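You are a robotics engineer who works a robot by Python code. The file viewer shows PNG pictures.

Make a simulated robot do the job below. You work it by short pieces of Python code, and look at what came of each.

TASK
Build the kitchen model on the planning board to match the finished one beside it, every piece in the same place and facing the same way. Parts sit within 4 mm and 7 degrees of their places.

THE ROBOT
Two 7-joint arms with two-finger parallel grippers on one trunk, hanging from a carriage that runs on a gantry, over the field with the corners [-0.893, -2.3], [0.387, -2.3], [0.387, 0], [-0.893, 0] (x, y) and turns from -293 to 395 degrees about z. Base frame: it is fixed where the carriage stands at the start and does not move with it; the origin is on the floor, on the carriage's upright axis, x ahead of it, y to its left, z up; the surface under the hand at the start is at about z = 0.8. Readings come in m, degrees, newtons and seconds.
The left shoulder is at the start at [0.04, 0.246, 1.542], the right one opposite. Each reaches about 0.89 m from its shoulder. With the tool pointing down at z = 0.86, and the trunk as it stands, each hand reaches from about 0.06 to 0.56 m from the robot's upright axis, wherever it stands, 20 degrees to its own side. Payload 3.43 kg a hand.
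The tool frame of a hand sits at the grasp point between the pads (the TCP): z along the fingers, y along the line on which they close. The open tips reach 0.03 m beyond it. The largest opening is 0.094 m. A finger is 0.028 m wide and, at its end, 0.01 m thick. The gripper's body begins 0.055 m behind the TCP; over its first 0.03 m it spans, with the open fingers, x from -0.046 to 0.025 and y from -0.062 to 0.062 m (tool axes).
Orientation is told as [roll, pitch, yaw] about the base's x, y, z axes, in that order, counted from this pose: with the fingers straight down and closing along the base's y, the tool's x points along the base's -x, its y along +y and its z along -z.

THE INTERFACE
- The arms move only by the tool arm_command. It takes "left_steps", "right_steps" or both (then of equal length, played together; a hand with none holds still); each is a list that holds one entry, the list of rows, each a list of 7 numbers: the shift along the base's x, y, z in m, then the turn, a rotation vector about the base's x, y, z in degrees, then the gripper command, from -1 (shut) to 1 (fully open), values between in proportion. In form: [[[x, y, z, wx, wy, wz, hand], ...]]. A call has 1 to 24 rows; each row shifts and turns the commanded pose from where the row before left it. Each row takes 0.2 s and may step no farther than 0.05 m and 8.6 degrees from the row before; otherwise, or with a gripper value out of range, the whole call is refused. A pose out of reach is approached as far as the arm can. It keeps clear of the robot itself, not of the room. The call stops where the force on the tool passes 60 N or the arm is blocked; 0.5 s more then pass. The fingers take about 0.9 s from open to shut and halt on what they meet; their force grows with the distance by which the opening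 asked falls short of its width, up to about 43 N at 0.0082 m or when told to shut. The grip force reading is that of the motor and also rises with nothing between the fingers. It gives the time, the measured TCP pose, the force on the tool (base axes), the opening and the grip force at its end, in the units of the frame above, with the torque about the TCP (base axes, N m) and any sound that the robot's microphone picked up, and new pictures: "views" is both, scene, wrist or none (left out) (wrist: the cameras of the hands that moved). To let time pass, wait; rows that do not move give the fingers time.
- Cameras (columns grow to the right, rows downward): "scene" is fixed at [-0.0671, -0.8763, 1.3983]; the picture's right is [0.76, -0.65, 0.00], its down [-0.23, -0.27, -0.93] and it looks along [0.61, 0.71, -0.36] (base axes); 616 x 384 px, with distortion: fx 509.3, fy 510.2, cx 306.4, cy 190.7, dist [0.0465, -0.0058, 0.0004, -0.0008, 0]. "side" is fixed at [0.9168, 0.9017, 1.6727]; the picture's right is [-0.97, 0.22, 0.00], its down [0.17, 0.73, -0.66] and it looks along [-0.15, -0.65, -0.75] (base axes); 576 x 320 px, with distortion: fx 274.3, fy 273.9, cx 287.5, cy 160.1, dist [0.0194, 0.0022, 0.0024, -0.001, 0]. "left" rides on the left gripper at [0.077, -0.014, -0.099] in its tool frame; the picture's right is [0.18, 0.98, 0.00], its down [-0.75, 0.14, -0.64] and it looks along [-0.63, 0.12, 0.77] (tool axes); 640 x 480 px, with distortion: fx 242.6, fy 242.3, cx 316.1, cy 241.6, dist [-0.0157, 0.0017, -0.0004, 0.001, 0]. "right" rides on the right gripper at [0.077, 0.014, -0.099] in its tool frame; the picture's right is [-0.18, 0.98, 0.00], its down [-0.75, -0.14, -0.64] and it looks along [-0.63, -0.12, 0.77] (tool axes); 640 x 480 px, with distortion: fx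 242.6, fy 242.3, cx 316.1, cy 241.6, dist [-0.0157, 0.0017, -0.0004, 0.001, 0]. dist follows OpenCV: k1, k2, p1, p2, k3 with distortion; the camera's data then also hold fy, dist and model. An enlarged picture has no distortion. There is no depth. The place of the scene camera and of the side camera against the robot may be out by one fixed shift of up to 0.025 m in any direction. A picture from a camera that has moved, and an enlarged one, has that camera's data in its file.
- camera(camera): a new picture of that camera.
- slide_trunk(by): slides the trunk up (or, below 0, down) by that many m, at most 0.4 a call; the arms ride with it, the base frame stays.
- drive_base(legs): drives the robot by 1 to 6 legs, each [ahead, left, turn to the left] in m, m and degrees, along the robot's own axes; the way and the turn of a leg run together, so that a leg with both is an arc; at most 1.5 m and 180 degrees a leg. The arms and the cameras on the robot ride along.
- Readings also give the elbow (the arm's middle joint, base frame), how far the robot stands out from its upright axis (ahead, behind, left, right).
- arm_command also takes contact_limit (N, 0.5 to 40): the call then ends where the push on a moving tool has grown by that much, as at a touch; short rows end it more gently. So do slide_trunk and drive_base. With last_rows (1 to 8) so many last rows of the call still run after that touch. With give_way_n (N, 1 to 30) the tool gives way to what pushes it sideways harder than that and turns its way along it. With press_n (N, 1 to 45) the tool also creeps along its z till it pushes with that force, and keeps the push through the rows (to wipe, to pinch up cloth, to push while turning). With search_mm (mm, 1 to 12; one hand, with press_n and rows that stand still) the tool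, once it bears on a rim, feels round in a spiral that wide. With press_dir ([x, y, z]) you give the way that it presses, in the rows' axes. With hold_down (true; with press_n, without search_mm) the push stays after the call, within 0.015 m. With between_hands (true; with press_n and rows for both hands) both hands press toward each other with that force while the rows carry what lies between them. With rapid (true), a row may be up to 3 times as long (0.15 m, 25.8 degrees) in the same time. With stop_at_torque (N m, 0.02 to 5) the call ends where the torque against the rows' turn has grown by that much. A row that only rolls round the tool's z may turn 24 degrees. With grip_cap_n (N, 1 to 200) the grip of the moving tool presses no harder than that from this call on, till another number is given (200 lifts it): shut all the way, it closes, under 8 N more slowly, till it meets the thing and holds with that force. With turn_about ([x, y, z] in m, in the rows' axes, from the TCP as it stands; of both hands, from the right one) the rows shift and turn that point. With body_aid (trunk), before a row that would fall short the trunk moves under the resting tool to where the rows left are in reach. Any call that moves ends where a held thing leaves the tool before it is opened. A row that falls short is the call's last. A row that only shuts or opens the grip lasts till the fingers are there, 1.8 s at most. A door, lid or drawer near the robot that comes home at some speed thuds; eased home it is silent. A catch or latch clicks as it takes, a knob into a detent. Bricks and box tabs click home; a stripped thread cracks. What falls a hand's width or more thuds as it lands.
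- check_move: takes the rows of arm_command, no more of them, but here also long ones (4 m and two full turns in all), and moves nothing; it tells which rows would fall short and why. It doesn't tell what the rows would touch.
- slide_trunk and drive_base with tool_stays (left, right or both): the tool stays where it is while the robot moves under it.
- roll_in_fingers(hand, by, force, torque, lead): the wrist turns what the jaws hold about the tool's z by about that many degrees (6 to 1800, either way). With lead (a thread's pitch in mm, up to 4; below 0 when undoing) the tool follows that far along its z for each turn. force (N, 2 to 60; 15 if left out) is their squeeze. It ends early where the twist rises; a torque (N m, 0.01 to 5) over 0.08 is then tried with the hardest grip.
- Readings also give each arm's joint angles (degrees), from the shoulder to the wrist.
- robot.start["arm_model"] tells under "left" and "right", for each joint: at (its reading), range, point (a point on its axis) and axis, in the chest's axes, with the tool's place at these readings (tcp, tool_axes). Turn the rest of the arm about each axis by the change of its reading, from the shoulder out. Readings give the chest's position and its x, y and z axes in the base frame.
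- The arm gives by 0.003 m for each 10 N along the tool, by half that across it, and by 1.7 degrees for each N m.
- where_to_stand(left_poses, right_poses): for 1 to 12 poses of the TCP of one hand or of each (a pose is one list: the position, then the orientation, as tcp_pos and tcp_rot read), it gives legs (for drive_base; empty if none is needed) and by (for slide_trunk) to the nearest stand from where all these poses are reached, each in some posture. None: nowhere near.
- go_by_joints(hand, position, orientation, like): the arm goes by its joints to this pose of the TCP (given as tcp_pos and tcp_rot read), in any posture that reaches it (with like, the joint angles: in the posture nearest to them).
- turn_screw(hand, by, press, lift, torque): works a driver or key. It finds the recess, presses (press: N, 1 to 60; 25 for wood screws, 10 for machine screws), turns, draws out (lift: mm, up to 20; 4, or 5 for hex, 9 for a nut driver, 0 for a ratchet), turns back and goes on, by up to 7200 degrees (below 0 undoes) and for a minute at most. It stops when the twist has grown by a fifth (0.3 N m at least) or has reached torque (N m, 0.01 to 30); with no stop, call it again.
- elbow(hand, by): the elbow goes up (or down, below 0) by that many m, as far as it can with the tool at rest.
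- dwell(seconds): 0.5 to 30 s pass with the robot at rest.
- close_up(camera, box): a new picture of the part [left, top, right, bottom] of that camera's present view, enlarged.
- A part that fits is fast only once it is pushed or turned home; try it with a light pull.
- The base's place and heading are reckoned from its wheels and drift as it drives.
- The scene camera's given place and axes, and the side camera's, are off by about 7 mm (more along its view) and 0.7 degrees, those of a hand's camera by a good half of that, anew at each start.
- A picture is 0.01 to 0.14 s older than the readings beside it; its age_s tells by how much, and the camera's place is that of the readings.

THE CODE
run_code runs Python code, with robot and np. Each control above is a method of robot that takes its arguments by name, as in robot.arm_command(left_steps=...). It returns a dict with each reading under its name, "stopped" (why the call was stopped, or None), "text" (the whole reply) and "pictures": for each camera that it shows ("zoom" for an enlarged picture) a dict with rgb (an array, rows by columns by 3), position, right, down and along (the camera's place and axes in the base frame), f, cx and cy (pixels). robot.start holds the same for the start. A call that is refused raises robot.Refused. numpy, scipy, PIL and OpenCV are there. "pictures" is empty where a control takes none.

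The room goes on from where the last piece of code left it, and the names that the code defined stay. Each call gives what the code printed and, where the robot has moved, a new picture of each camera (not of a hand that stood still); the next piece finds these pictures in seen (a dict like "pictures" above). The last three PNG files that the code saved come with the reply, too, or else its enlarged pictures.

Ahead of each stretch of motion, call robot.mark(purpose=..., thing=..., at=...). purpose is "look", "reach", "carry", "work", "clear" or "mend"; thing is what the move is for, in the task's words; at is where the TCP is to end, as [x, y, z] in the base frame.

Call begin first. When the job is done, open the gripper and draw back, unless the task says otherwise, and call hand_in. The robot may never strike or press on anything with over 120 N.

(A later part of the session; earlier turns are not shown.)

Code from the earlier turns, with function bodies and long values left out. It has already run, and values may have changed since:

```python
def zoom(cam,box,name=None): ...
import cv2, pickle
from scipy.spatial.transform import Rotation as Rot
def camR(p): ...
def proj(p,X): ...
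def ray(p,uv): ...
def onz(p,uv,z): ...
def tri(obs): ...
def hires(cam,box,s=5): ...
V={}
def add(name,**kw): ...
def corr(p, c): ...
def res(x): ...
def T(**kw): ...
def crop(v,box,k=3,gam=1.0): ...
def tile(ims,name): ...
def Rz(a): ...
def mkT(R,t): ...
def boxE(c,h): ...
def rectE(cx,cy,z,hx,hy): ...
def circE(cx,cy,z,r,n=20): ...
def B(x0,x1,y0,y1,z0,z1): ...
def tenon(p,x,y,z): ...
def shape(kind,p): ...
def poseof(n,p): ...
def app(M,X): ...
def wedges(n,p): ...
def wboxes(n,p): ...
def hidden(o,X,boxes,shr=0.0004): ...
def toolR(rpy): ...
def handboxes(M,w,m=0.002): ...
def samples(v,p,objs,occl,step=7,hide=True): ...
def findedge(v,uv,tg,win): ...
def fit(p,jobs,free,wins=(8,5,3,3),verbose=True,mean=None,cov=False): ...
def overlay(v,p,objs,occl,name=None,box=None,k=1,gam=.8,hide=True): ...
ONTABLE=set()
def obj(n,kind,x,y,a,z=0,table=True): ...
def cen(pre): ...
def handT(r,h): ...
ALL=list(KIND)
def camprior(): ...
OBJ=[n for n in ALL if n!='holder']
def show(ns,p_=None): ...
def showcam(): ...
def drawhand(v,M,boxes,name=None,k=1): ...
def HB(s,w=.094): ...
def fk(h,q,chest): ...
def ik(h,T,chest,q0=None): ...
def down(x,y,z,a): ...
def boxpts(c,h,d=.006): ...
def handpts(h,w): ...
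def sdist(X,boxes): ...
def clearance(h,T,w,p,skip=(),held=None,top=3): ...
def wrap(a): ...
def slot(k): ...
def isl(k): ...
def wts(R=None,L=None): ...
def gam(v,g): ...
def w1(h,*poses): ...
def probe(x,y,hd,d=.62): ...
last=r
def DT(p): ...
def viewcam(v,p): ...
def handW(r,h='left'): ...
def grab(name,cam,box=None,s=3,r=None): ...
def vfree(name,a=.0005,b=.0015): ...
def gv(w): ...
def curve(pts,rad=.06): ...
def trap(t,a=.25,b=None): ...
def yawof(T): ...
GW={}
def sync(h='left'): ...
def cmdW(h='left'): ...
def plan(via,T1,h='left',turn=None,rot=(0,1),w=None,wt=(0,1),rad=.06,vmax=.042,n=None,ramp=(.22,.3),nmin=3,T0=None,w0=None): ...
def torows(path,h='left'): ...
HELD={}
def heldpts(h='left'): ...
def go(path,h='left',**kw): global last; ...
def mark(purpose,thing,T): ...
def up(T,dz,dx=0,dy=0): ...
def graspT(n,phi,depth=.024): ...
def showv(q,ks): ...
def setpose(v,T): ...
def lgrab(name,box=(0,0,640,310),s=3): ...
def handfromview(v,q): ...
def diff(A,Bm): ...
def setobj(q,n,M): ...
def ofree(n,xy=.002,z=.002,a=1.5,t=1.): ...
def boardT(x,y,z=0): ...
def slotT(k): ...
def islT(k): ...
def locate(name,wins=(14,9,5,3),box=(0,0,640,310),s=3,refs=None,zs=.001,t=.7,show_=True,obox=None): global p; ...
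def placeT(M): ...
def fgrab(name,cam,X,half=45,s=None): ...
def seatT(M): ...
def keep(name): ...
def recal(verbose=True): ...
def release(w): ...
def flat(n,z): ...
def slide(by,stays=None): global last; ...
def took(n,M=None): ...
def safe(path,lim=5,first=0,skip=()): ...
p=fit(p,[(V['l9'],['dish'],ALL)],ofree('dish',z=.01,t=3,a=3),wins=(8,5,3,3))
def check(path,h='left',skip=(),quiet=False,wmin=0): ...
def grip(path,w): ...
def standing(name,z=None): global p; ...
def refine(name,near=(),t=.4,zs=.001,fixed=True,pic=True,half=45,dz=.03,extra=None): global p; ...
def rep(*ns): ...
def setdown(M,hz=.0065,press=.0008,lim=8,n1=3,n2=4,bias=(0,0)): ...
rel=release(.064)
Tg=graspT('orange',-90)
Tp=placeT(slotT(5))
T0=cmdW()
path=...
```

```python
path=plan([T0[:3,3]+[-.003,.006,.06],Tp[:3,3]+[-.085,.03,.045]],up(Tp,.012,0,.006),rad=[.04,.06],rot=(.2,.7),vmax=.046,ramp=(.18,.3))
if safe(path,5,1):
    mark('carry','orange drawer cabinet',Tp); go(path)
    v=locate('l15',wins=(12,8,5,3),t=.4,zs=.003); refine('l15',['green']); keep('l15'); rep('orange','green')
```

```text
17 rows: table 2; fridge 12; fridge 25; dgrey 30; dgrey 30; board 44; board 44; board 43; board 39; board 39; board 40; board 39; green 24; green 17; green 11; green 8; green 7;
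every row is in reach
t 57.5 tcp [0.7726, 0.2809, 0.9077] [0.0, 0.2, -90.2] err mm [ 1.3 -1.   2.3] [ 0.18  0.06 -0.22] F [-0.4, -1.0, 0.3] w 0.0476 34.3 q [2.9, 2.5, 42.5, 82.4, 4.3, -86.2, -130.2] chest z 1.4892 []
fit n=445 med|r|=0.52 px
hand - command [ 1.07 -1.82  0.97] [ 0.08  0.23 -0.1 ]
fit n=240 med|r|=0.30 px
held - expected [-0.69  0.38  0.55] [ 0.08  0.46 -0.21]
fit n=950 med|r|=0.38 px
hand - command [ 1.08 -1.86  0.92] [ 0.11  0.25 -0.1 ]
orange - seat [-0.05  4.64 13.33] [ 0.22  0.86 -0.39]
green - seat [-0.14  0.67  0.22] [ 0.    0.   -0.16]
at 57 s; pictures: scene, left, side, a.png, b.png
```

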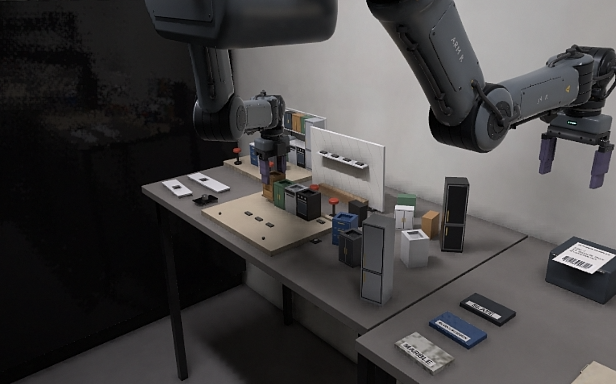

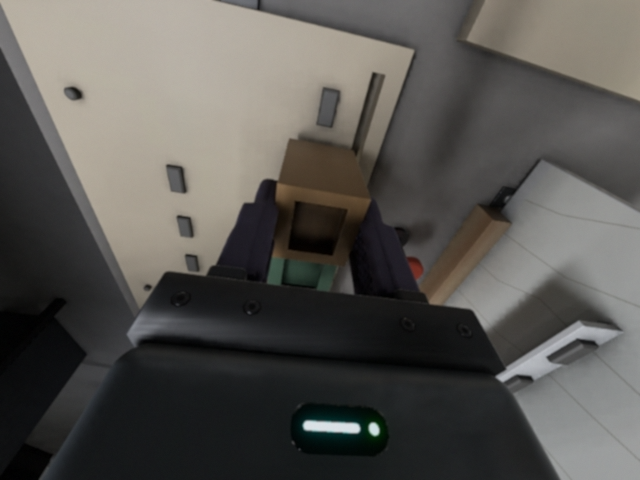

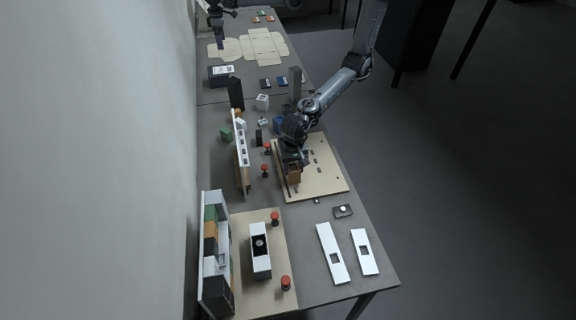

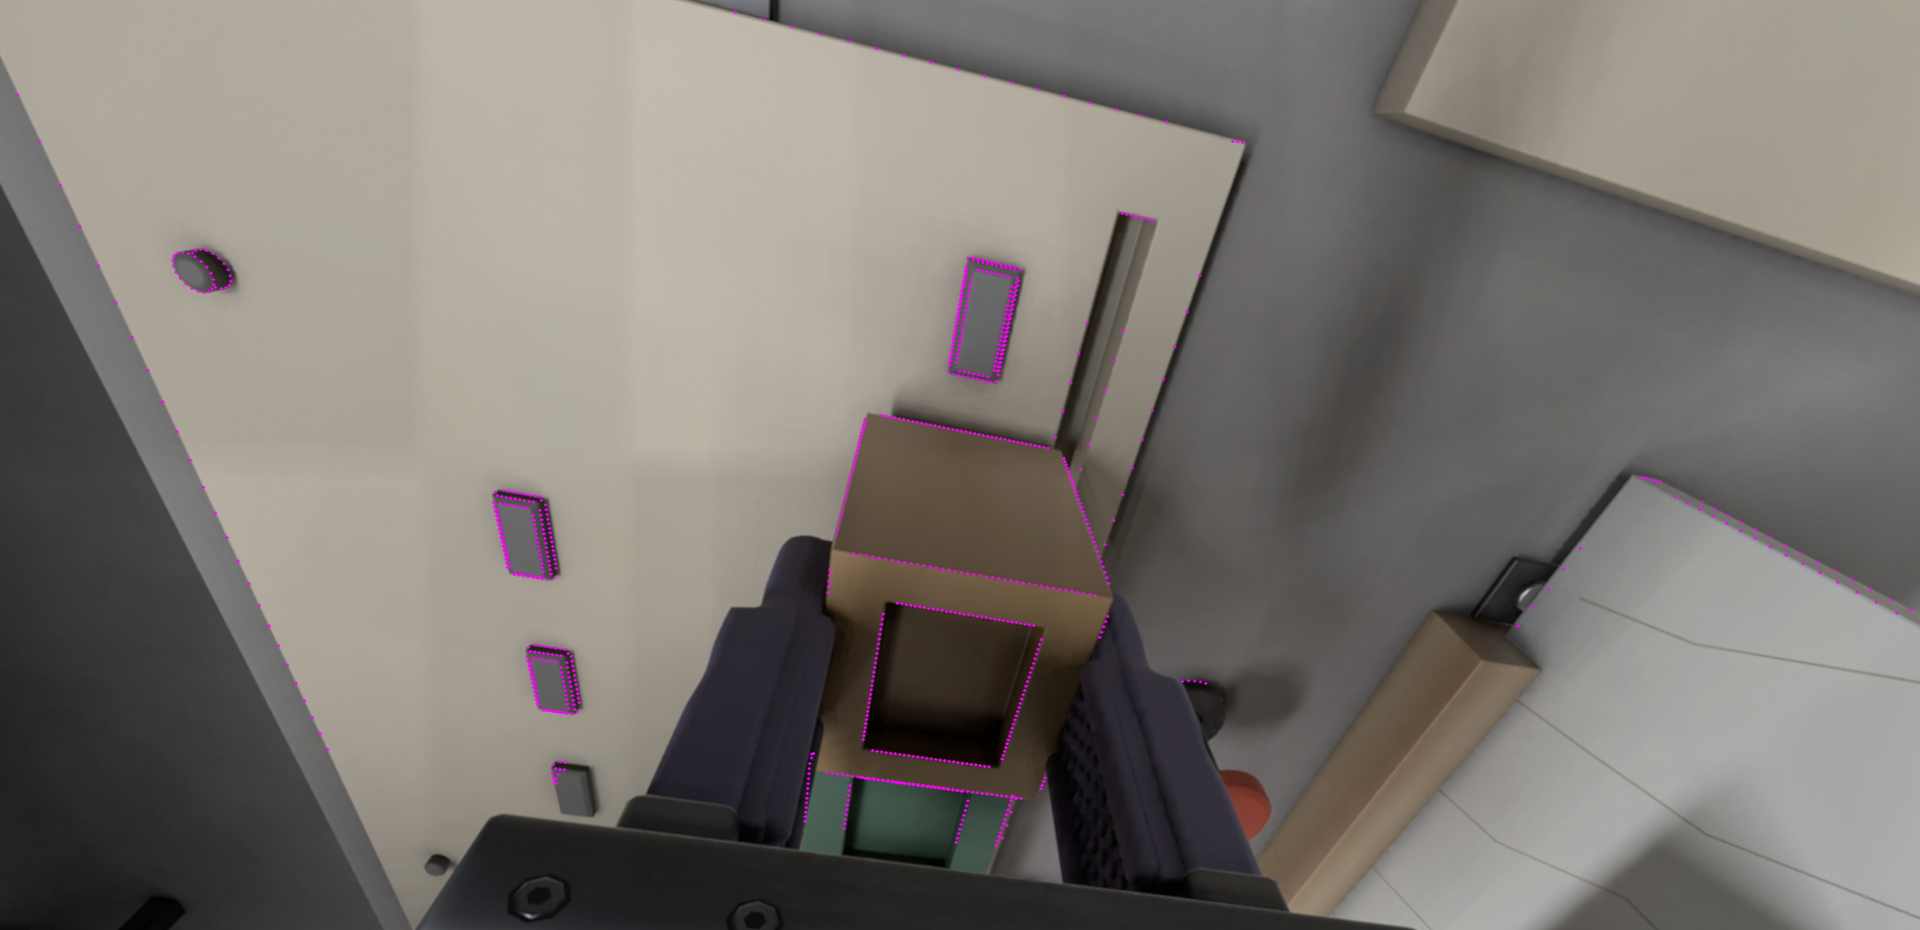

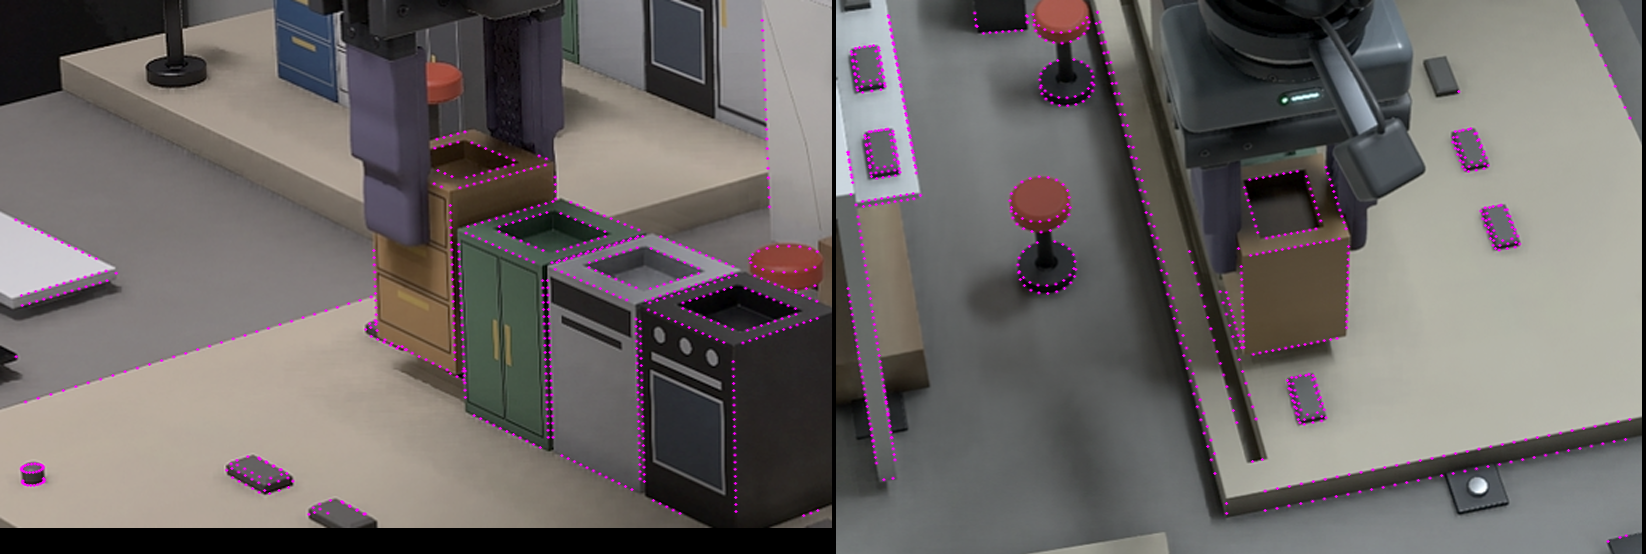

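```python
setdown(slotT(5),press=.0005)
v=locate('l16',wins=(12,8,5,3),t=.4,show_=False); refine('l16',['green']); rep('orange','green')
```

```text
t 59.2 tcp [0.7706, 0.2781, 0.8952] [0.9, 0.0, -89.6] err mm [0.4 0.6 3.7] [ 0.2   0.02 -0.01] F [1.2, -1.9, 4.8] w 0.0476 34.4 q [3.6, 1.0, 43.3, 80.8, 9.1, -83.2, -135.2] chest z 1.4895 []
fit n=422 med|r|=0.50 px
hand - command [ 0.61 -1.14  1.92] [0.13 0.17 0.08]
fit n=242 med|r|=0.23 px
held - expected [-0.04 -0.04  0.08] [-0.06  0.07 -0.06]
fit n=927 med|r|=0.34 px
hand - command [ 0.59 -1.17  1.9 ] [0.16 0.18 0.08]
orange - seat [-0.48  0.73  0.58] [-0.01  0.02  0.08]
green - seat [-0.24  0.63  0.16] [ 0.    0.   -0.11]
at 59 s; pictures: scene, left, side, b.png
```

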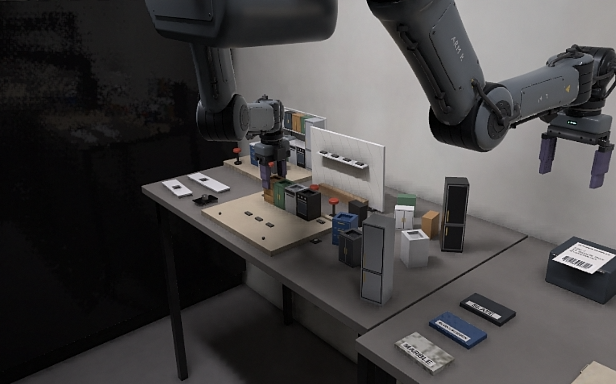

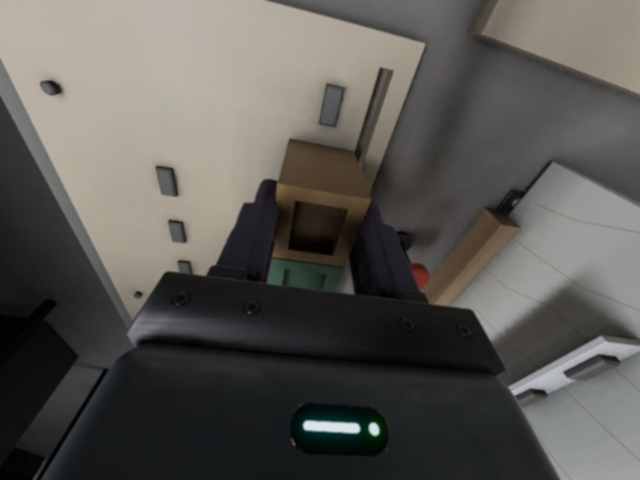

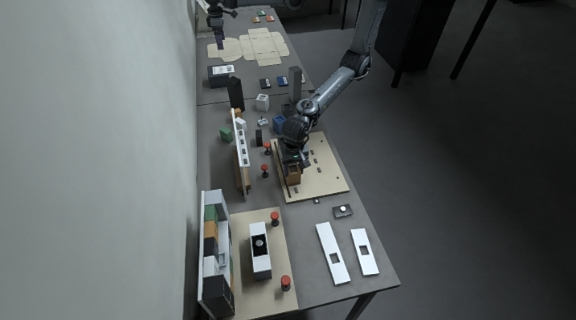

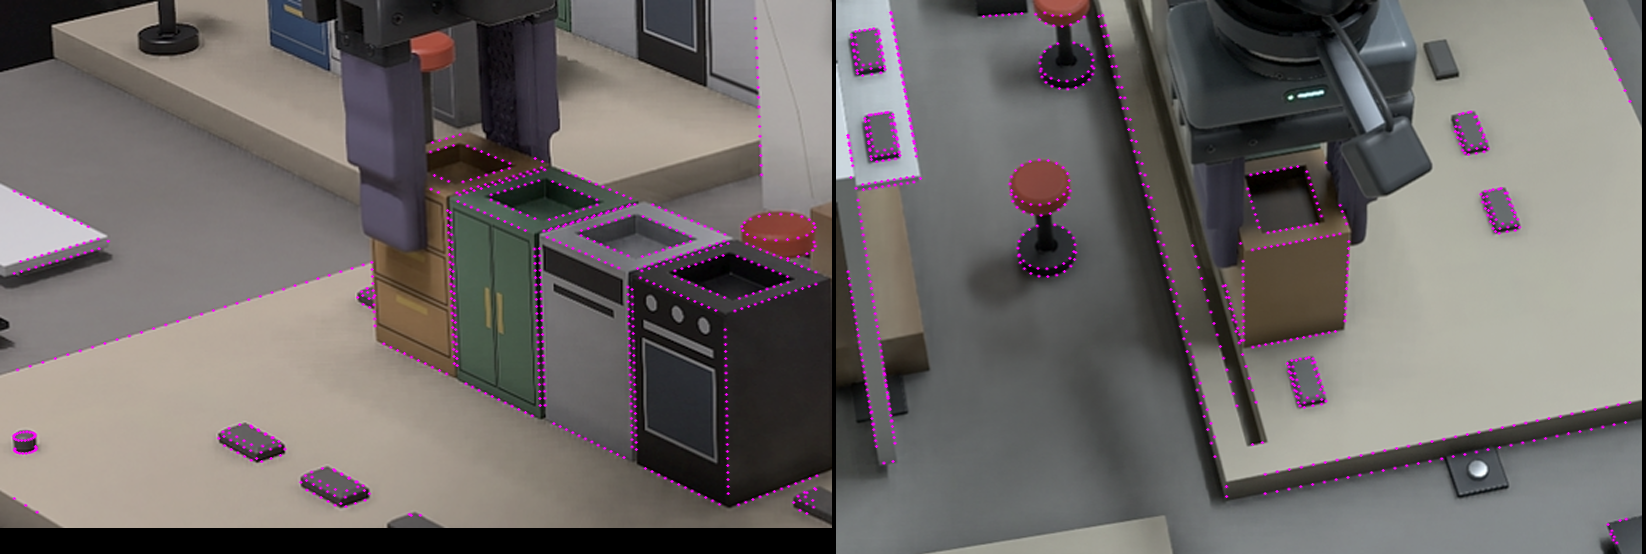

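```python
rel=release(.064); flat('orange',p['board.z']+.0003); recal(False)
T0=cmdW(); Tg=graspT('dgrey',-90); print(Tg[:3,3],yawof(Tg))
path=plan([T0[:3,3]+[0,0,.06],Tg[:3,3]+[0,.01,.075]],Tg,rad=[.04,.05],w0=.064,vmax=.045,rot=(.15,.75))
if safe(path,5):
    mark('clear','orange drawer cabinet',T0); go(rel)
    mark('reach','dark grey island cabinet',Tg); go(grip(path,.039)); took('dgrey')
    v=locate('l17',wins=(12,8,5,3),zs=.002,show_=False); keep('l17'); standing('l17')
    Tp=placeT(islT(1)); T0=cmdW()
    path=plan([T0[:3,3]+[-.012,.004,.045],Tp[:3,3]+[-.012,-.12,.04],Tp[:3,3]+[0,-.008,.04]],up(Tp,.012),rad=[.03,.08,.03],vmax=.04)
    if safe(path,5,1):
        mark('carry','dark grey island cabinet',Tp); go(path)
        v=locate('l18',wins=(12,8,5,3),t=.4,zs=.003); refine('l18',['oven','dish','green','orange']); keep('l18'); rep('dgrey','oven','dish','green','orange')
```

```text
[ 0.7048 -0.1155  0.8766] -91.72037708314473
15 rows: orange 8; orange 8; orange 18; orange 34; dish 36; dish 36; oven 36; oven 40; blue 51; blue 51; dgrey 45; dgrey 21; dgrey 8; dgrey 8; dgrey 8;
every row is in reach
t 60.4 tcp [0.7695, 0.2784, 0.8905] [0.9, -0.1, -89.6] err mm [-0.3  0.6 -1. ] [ 0.1   0.02 -0.08] F [0.6, -0.1, -1.0] w 0.0642 0.1 q [3.7, 1.1, 43.6, 80.2, 8.8, -82.8, -135.2] chest z 1.4893 []
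t 65.0 tcp [0.7079, -0.1177, 0.8779] [0.1, -0.1, -91.9] err mm [ 1.9 -1.   1.9] [-0.1  -0.1  -0.45] F [-0.9, 0.9, 3.9] w 0.0474 43.0 q [-12.2, 1.3, -23.9, 93.2, 23.8, -80.7, -84.9] chest z 1.4897 []
fit n=837 med|r|=0.37 px
hand - command [ 0.77 -0.43  0.15] [-0.14  0.05 -0.26]
fit n=250 med|r|=0.22 px
held - expected [0.44 0.7  0.25] [ 0.17 -0.03  0.05]
fit n=251 med|r|=0.38 px
[[ 0.0025  1.     -0.0024  0.0005]
 [ 1.     -0.0025 -0.0007  0.001 ]
 [-0.0007 -0.0024 -1.      0.0774]]
11 rows: table 4; table 19; blue 30; blue 30; blue 38; board 38; board 39; board 35; board 27; board 13; board 7;
every row is in reach
t: 68.0
left_tcp_pos: [0.651, 0.0555, 0.9325]
left_tcp_rot: [-0.1, -0.4, -91.2]
left_ft_force: [-0.3, -0.1, -0.5]
left_ft_torque: [0.01, 0.01, 0.01]
left_grip_width: 0.0375
left_grip_force: 0.0
left_joint angles: [-27.8, -8.1, 19.2, 115.0, -34.1, -85.6, -71.1]
left_elbow: [0.3039, 0.0158, 1.1798]
right_tcp_pos: [0.9595, -0.4653, 1.0671]
right_tcp_rot: [0.1, 0.0, -6.8]
right_ft_force: [0.1, 0.9, -0.3]
right_ft_torque: [-0.01, -0.01, -0.02]
right_grip_width: 0.0942
right_grip_force: 0.1
right_joint angles: [33.9, -3.1, -4.5, 65.7, -0.2, -99.8, 5.6]
right_elbow: [0.5958, -0.4605, 1.2263]
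left joints allow a turn about the tool's z of: [140.0, -340.0]
trunk travel left (down, up): [-0.643, 0.138]
robot x, y, heading: [0.3746, -0.2034, -6.8]
stands out: [0.66, 0.165, 0.394, 0.306]
chest position: [0.3726, -0.2035, 1.4898]
chest axes: [[0.9929, -0.1187, 0.0], [0.1187, 0.9929, 0.0004], [-0.0001, -0.0004, 1.0]]
stops so far: 1
stopped in row 8 (left hand): the held thing left the tool; the commanded pose is now the measured one
t 68.0 tcp [0.651, 0.0555, 0.9325] [-0.1, -0.4, -91.2] err mm [0. 0. 0.] [0. 0. 0.] F [-0.3, -0.1, -0.5] w 0.0375 0.0 q [-27.8, -8.1, 19.2, 115.0, -34.1, -85.6, -71.1] chest z 1.4898 []
fit n=1291 med|r|=0.64 px
hand - command [-0.94 -1.14 -1.77] [-0.28  0.02  0.19]
fit n=33 med|r|=1.21 px
held - expected [ 0.98  0.99 -0.05] [-0.05  0.04 -0.06]
fit n=1695 med|r|=0.35 px
hand - command [-0.8  -1.23 -1.75] [-0.25  0.04  0.19]
dgrey - seat [ -5.36 -92.97  39.25] [-0.57  0.12 -1.3 ]
oven - seat [ 0.69 -0.38  0.35] [0.   0.   0.12]
dish - seat [0.47 0.13 0.53] [ 0.   0.  -0.2]
green - seat [-0.58  0.66  0.14] [ 0.    0.   -0.15]
orange - seat [-0.26  0.43  0.27] [ 0.    0.   -0.11]
at 68 s; pictures: scene, left, side, a.png, b.png
```

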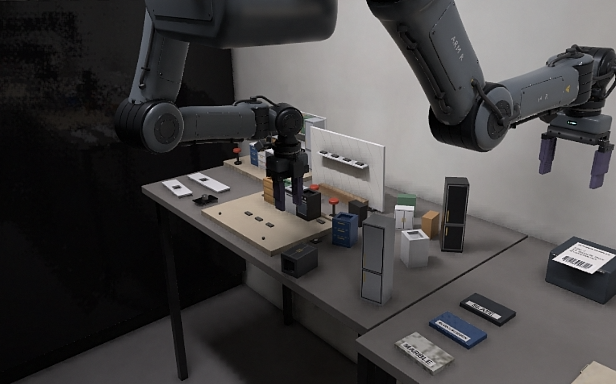

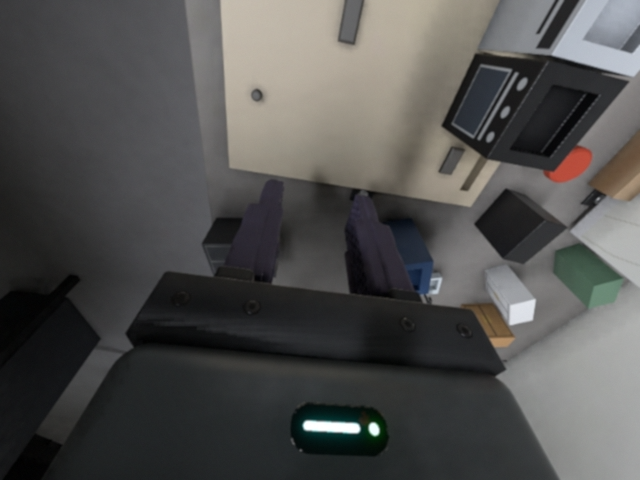

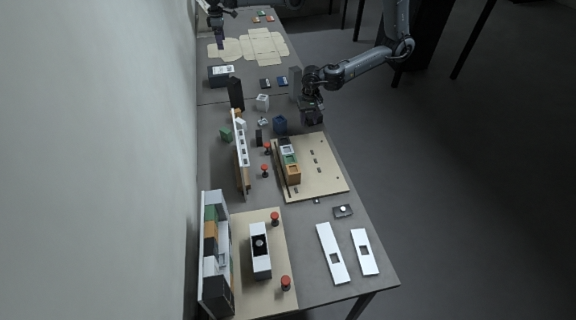

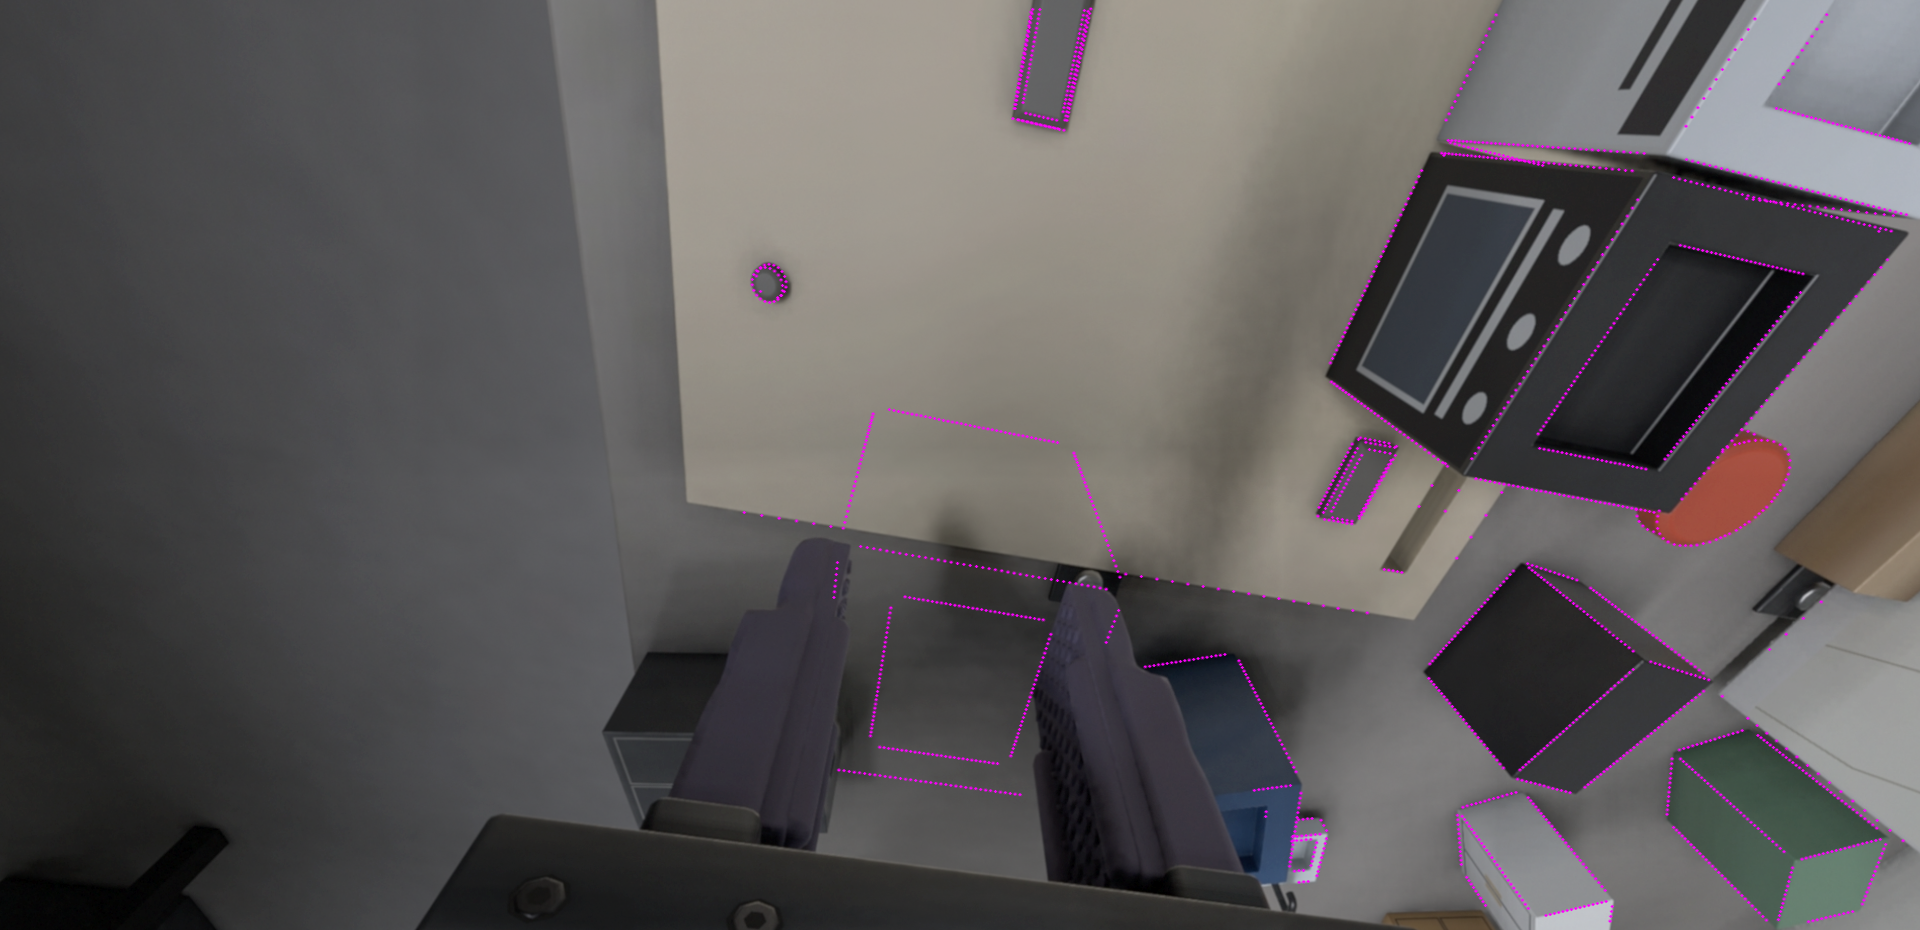

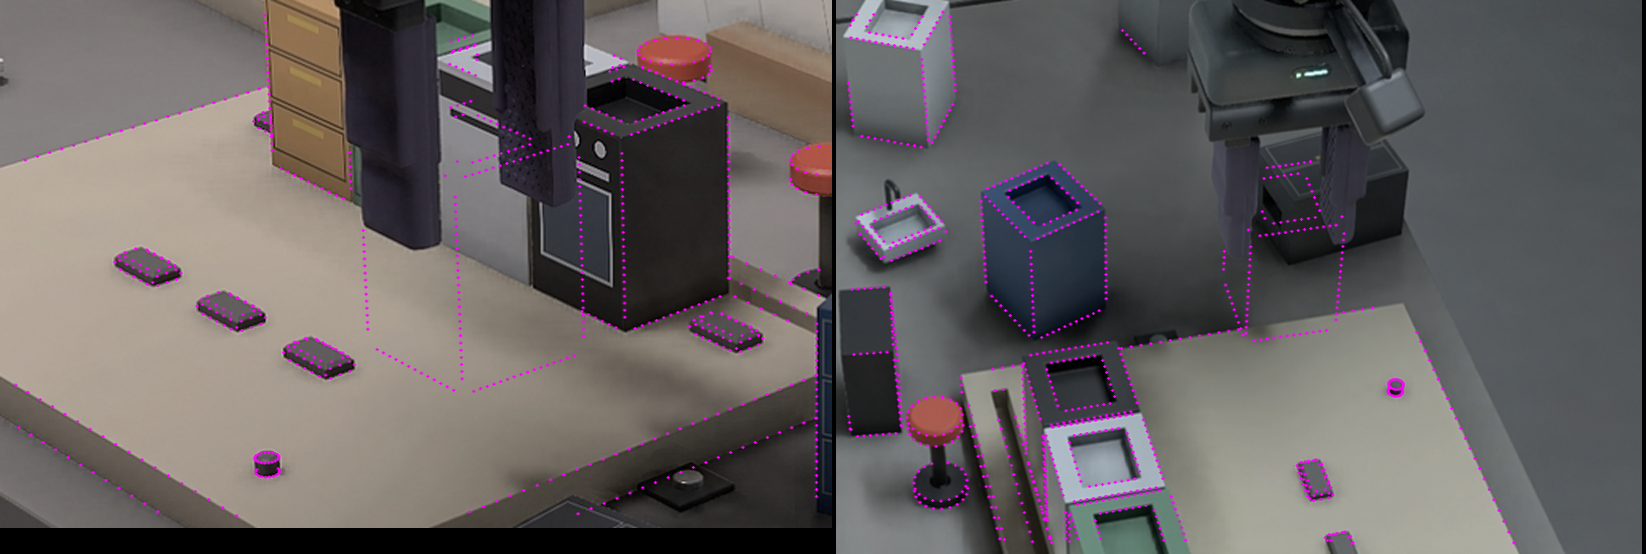

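```python
HELD.pop('left'); GW['left']=.0375
a=fgrab('fs','scene',np.array([.59,-.06,.83]),45,6); b=fgrab('fd','side',np.array([.59,-.06,.83]),40)
tile([cv2.resize(gam(a,.5),None,fx=1.4,fy=1.4),cv2.resize(gam(b,.5),None,fx=1.4,fy=1.4)],'a.png')
print(a['rgb'].shape,b['rgb'].shape)
```

```text
(396, 624, 3) (396, 576, 3)
at 68 s; pictures: a.png
```

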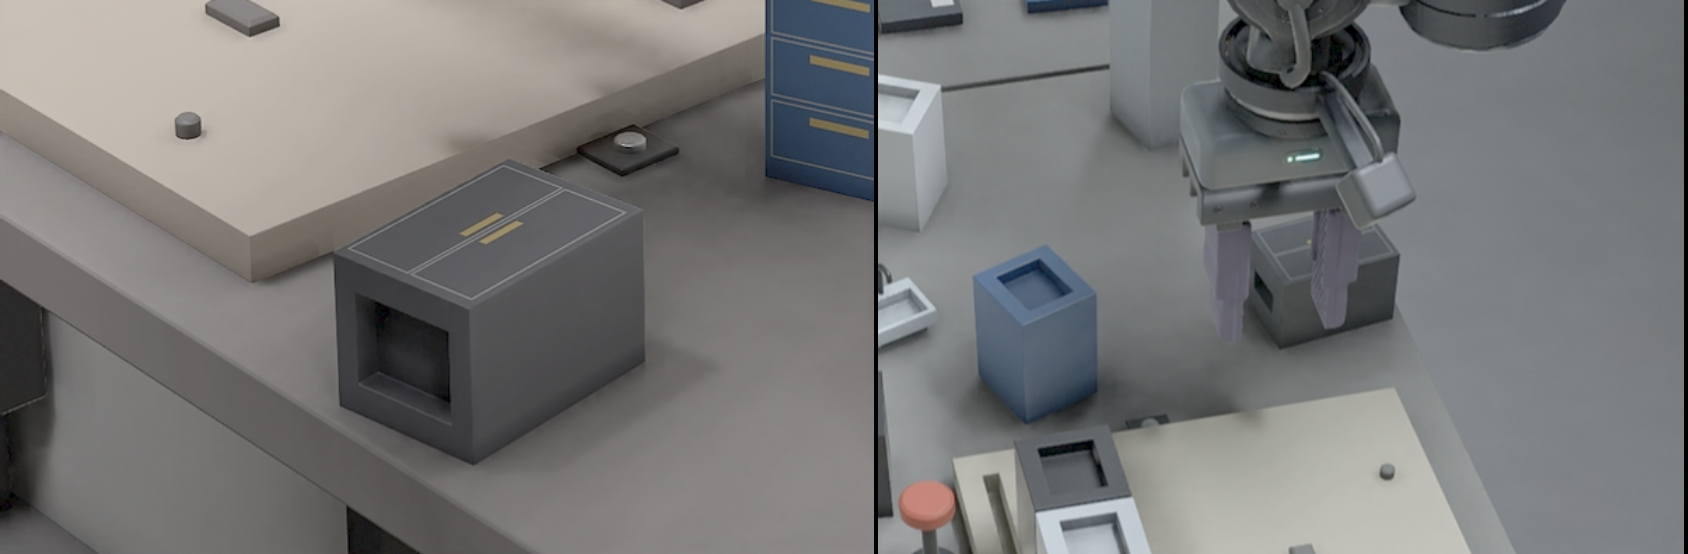

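```python
def setobj(q,n,M):
    ONTABLE.discard(n); z=M[:3,2]; ax=np.cross([0,0,1.],z); s=np.linalg.norm(ax); rv=ax/s*np.arctan2(s,z[2]) if s>1e-9 else np.zeros(3)
    R=Rot.from_rotvec(rv).as_matrix().T@M[:3,:3]; a=np.degrees(np.arctan2(R[1,0],R[0,0])); rv=np.degrees(rv)
    q.update({n+'.x':M[0,3],n+'.y':M[1,3],n+'.z':M[2,3],n+'.a':a,n+'.rx':rv[0],n+'.ry':rv[1]})
ca=viewcam(a,p); cs=np.array([onz(ca,np.array(uv)/1.4,p['zt']+p['ud']) for uv in[(335,252),(471,306),(642,209),(509,159)]]); print(cs)
u=(cs[0]+cs[1]-cs[2]-cs[3]); u[2]=0; u/=np.linalg.norm(u); c=cs.mean(0); c[2]=p['zt']+p['ud']/2
R=np.array([[0,0,-1.],np.cross(u,[0,0,-1.]),u]).T
setobj(p,'dgrey',mkT(R,c-u*p['uh']/2))
p=fit(p,[(a,['dgrey'],ALL),(b,['dgrey'],ALL),(V['l18'],['dgrey'],ALL)],ofree('dgrey',xy=.003,z=.0003,a=2,t=2),wins=(8,5,3)); print(poseof('dgrey',p))
tile([overlay(a,p,OBJ,ALL,k=1.3),overlay(b,p,OBJ,ALL,k=1.3)],'a.png')
```

```text
[[ 0.5479 -0.0418  0.847 ]
 [ 0.5562 -0.0894  0.847 ]
 [ 0.6255 -0.079   0.847 ]
 [ 0.6178 -0.0314  0.847 ]]
fit n=258 med|r|=0.29 px
[[ 0.003   0.1484 -0.9889  0.622 ]
 [-0.0114 -0.9889 -0.1485 -0.0546]
 [-0.9999  0.0117 -0.0013  0.8231]
 [ 0.      0.      0.      1.    ]]
at 68 s; pictures: a.png
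```

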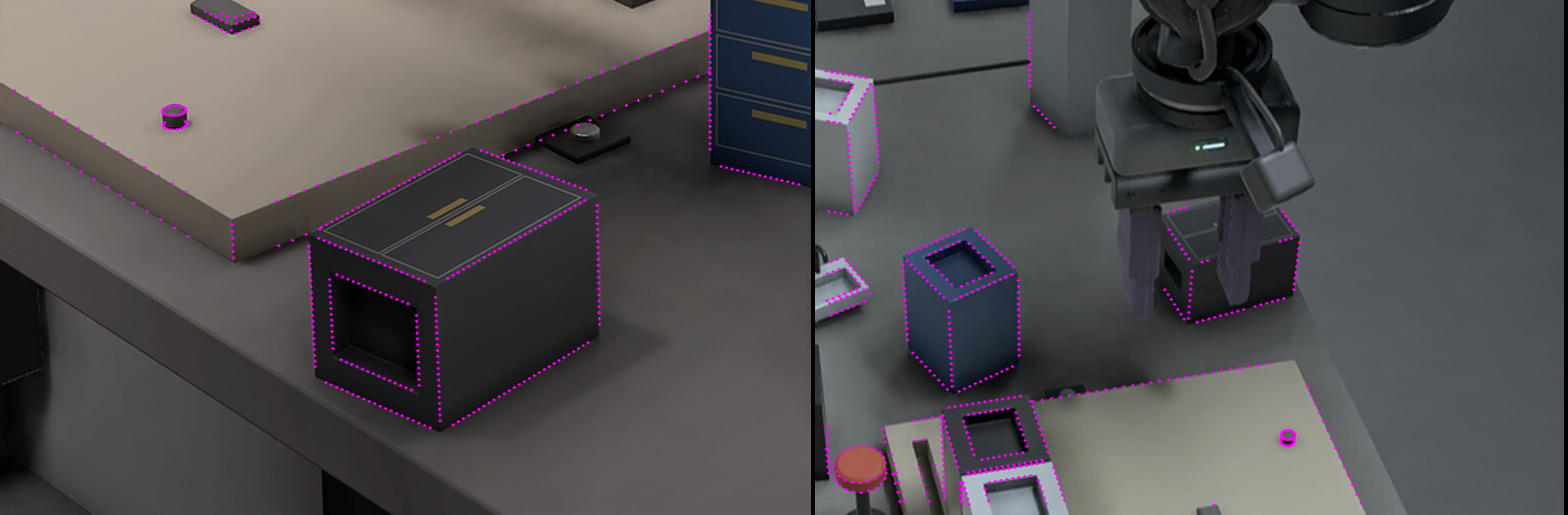

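```python
def reroll(path,T1,roll,rot=(0,1),T0=None):
    T0=cmdW() if T0 is None else T0; m=len(path); f=trap((np.arange(1,m+1)/m-rot[0])/(rot[1]-rot[0]),.03)
    if True:
        best=min(np.arange(roll-25,roll+25,.25),key=lambda r_:np.linalg.norm(Rot.from_matrix(T1[:3,:3]@(T0[:3,:3]@Rz(r_)).T).as_rotvec()))
    rest=Rot.from_matrix(T1[:3,:3]@(T0[:3,:3]@Rz(best)).T).as_rotvec()
    return [(mkT(Rot.from_rotvec(rest*a).as_matrix()@T0[:3,:3]@Rz(best*a),T[:3,3]),w) for (T,w),a in zip(path,f)]
zt_=np.array([1,0,-1])/np.sqrt(2); yt_=np.array([0,1.,0]); xt_=np.cross(yt_,zt_)
Gi=mkT(np.array([xt_,yt_,zt_]).T,np.array([-p['ud']/2,0,p['uh']])+xt_*.005+zt_*(.027-.03))
Tg=poseof('dgrey',p)@Gi; Tp=islT(1)@Gi; print(Tg,Tp,sep='\n')
T0=cmdW(); Th=mkT(Tg[:3,:3],Tg[:3,3]-.04*Tg[:3,2])
path1=plan([Tg[:3,3]-.09*Tg[:3,2]+[0,0,.015]],Tg,w=.07,wt=(0,.4),rad=.05,rot=(0,.8),vmax=.03)
print(safe(path1,5))
path2=reroll(plan([Tg[:3,3]+[0,0,.075],Tp[:3,3]+[0,-.02,.045]],up(Tp,.012),n=24,T0=Tg,w0=.0,rad=.04,ramp=(.05,.3)),Tp,-180,(.083,1),T0=Tg)
for rl in(180,-180):
    path2=reroll(path2,Tp,rl,(.083,1),T0=Tg)
    print(rl,robot.check_move(left_steps=[torows(path1[1::2]+[path1[-1]]+path2[1::2])[0]])['text'])
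```

```text
[[ 0.6972  0.1484  0.7014  0.5528]
 [ 0.113  -0.9889  0.0969 -0.0646]
 [ 0.708   0.0117 -0.7062  0.8525]
 [ 0.      0.      0.      1.    ]]
[[-0.7071  0.004   0.7071  0.6273]
 [ 0.0028  1.     -0.0028  0.1497]
 [-0.7071  0.     -0.7071  0.8848]
 [ 0.      0.      0.      1.    ]]
16 rows: oven 75; oven 79; blue 79; dgrey 70; dgrey 63; dgrey 62; dgrey 59; dgrey 58; dgrey 59; dgrey 56; dgrey 35; dgrey 16; dgrey 10; dgrey 10; dgrey 10; dgrey 10;
every row is in reach
True
180 left hand would fall short: row 12, 13, 14, 15, 16, 17, 18, 19, 20, 21 (row 12: joint 5, 7 at its end (1 is at the shoulder); short by 0.017 m and 11.0 degrees; another posture of the arm reaches the last pose; with body_aid the robot looks for a place from which the rows are in reach)
-180 every row is in reach
at 68 s; pictures: scene, side
```

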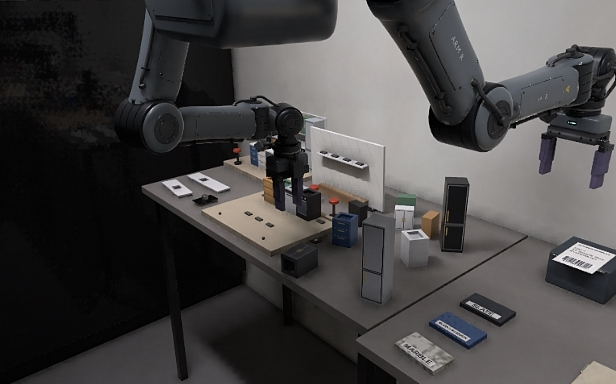

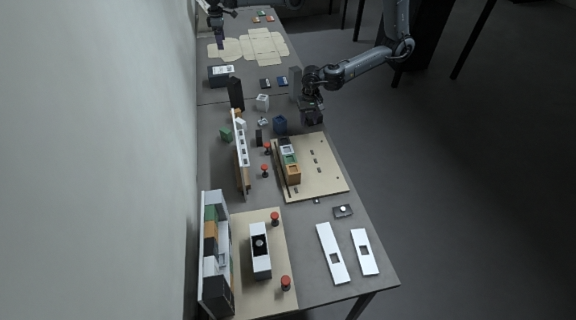

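```python
M=poseof('dgrey',p); u=M[:3,2].copy(); u[2]=0; u/=np.linalg.norm(u)
setobj(p,'dgrey',mkT(np.array([[0,0,-1.],np.cross(u,[0,0,-1.]),u]).T,[M[0,3],M[1,3],p['zt']+p['ud']/2]))
Tg=poseof('dgrey',p)@Gi
path1=plan([Tg[:3,3]-.09*Tg[:3,2]+[0,0,.015]],Tg,w=.07,wt=(0,.4),rad=.05,rot=(0,.8),vmax=.03)
mark('mend','fallen dark grey island cabinet',Tg); go(path1)
v=locate('l19',wins=(14,9,5,3))
```

```text
t 72.1 tcp [0.5577, -0.0676, 0.8524] [0.2, 45.2, -171.0] err mm [ 3.8 -0.7  0.3] [-0.11 -0.22  0.05] F [0.1, 0.1, -0.5] w 0.0699 0.1 q [-25.4, 20.8, -64.4, 87.8, 67.0, -22.0, -148.5] chest z 1.4893 []
fit n=551 med|r|=0.43 px
hand - command [ 1.65 -1.03 -2.02] [-0.15 -0.15  0.18]
at 72 s; pictures: scene, left, side, a.png
```

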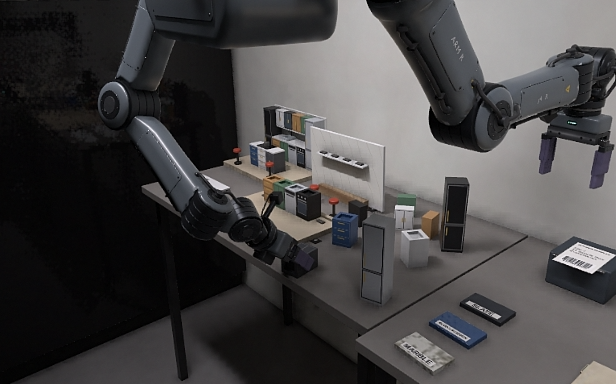

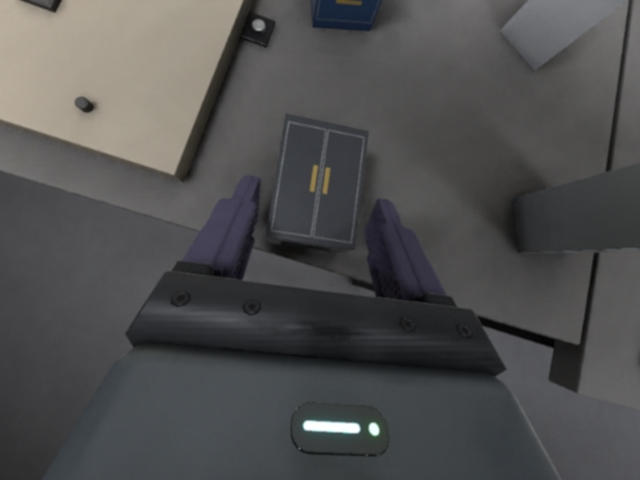

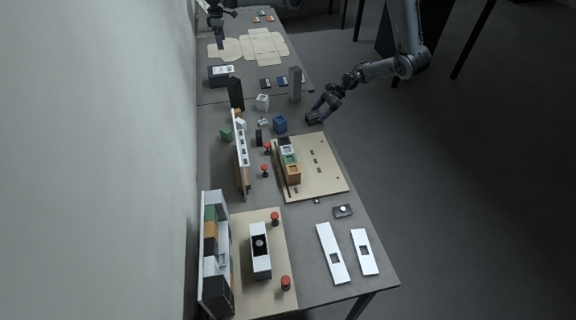

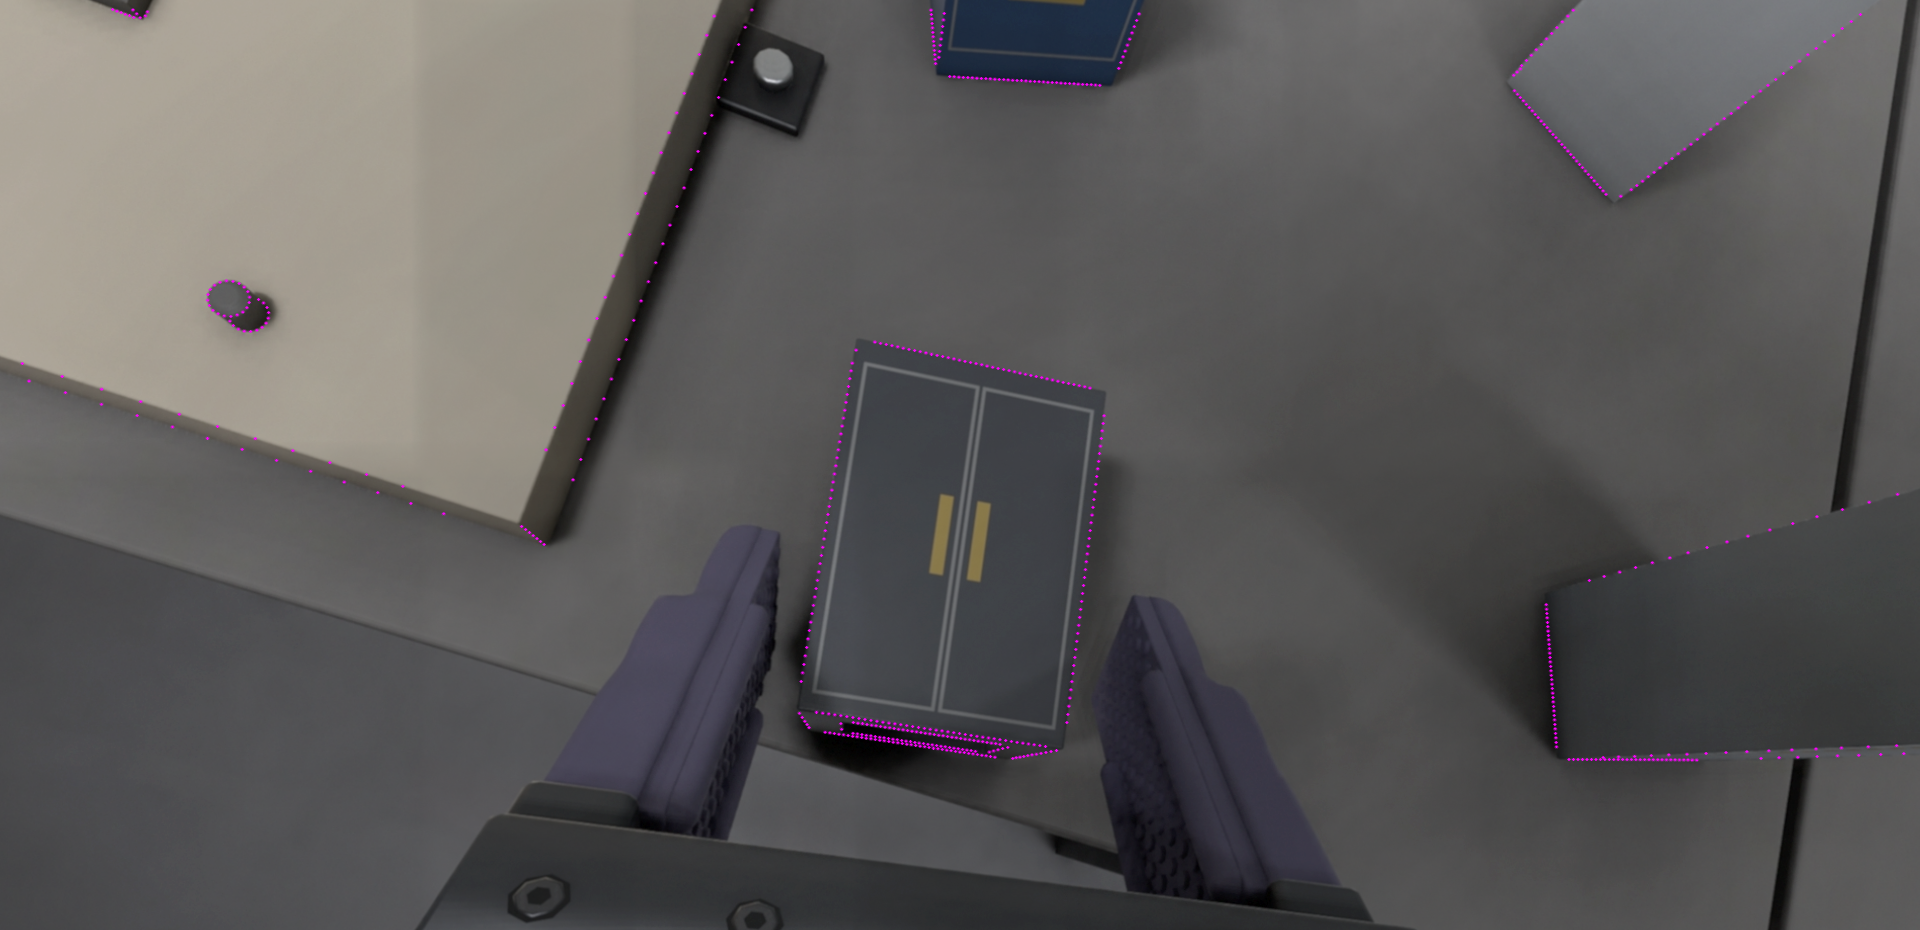

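```python
go([(cmdW(),0.)]*2)
G=np.linalg.inv(V['l19']['H'])@poseof('dgrey',p); HELD['left']=('dgrey',G)
v=locate('l20',wins=(10,8,5,3),zs=.001,obox=(500,200,1500,900)); print(HELD['left'][1]); print(last['text'])
```

```text
t 73.3 tcp [0.5573, -0.0672, 0.8523] [0.1, 45.3, -171.1] err mm [ 3.4 -0.3  0.2] [-0.02 -0.31  0.02] F [0.4, 0.0, 0.3] w 0.0495 42.1 q [-25.4, 20.8, -64.4, 87.8, 67.1, -22.0, -148.5] chest z 1.4893 []
fit n=321 med|r|=0.44 px
hand - command [ 1.58  0.05 -1.82] [-0.11 -0.14  0.18]
fit n=197 med|r|=0.16 px
held - expected [0.09 0.57 0.36] [ 0.04 -0.18  0.16]
[[-0.7064 -0.0024 -0.7078  0.0292]
 [-0.0031  1.     -0.0003 -0.0017]
 [ 0.7078  0.002  -0.7064  0.0677]
 [ 0.      0.      0.      1.    ]]
t: 73.3
left_tcp_pos: [0.5573, -0.0672, 0.8523]
left_tcp_rot: [0.1, 45.3, -171.1]
left_ft_force: [0.4, 0.0, 0.3]
left_mean force: [0.15, -0.04, 0.23]
left_ft_torque: [0.03, -0.01, 0.01]
left_grip_width: 0.0495
left_grip_force: 42.1
left_joint angles: [-25.4, 20.8, -64.4, 87.8, 67.1, -22.0, -148.5]
left_elbow: [0.3247, 0.1472, 1.1877]
right_tcp_pos: [0.9595, -0.4657, 1.0672]
right_tcp_rot: [0.1, 0.0, -6.8]
right_ft_force: [-0.9, -0.3, 0.4]
right_mean force: [-0.01, -0.21, -0.12]
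right_ft_torque: [0.02, 0.0, 0.03]
right_grip_width: 0.0942
right_grip_force: 0.0
right_joint angles: [33.9, -3.1, -4.5, 65.8, -0.2, -99.8, 5.6]
right_elbow: [0.5958, -0.4605, 1.2263]
left joints allow a turn about the tool's z of: [30.0, -240.0]
trunk travel left (down, up): [-0.643, 0.138]
robot x, y, heading: [0.3747, -0.2034, -6.8]
stands out: [0.66, 0.162, 0.42, 0.306]
chest position: [0.3726, -0.2038, 1.4893]
chest axes: [[0.9929, -0.1187, 0.0], [0.1187, 0.9929, 0.0], [0.0, 0.0, 1.0]]
stops so far: 1
at 73 s; pictures: scene, left, side, a.png
```

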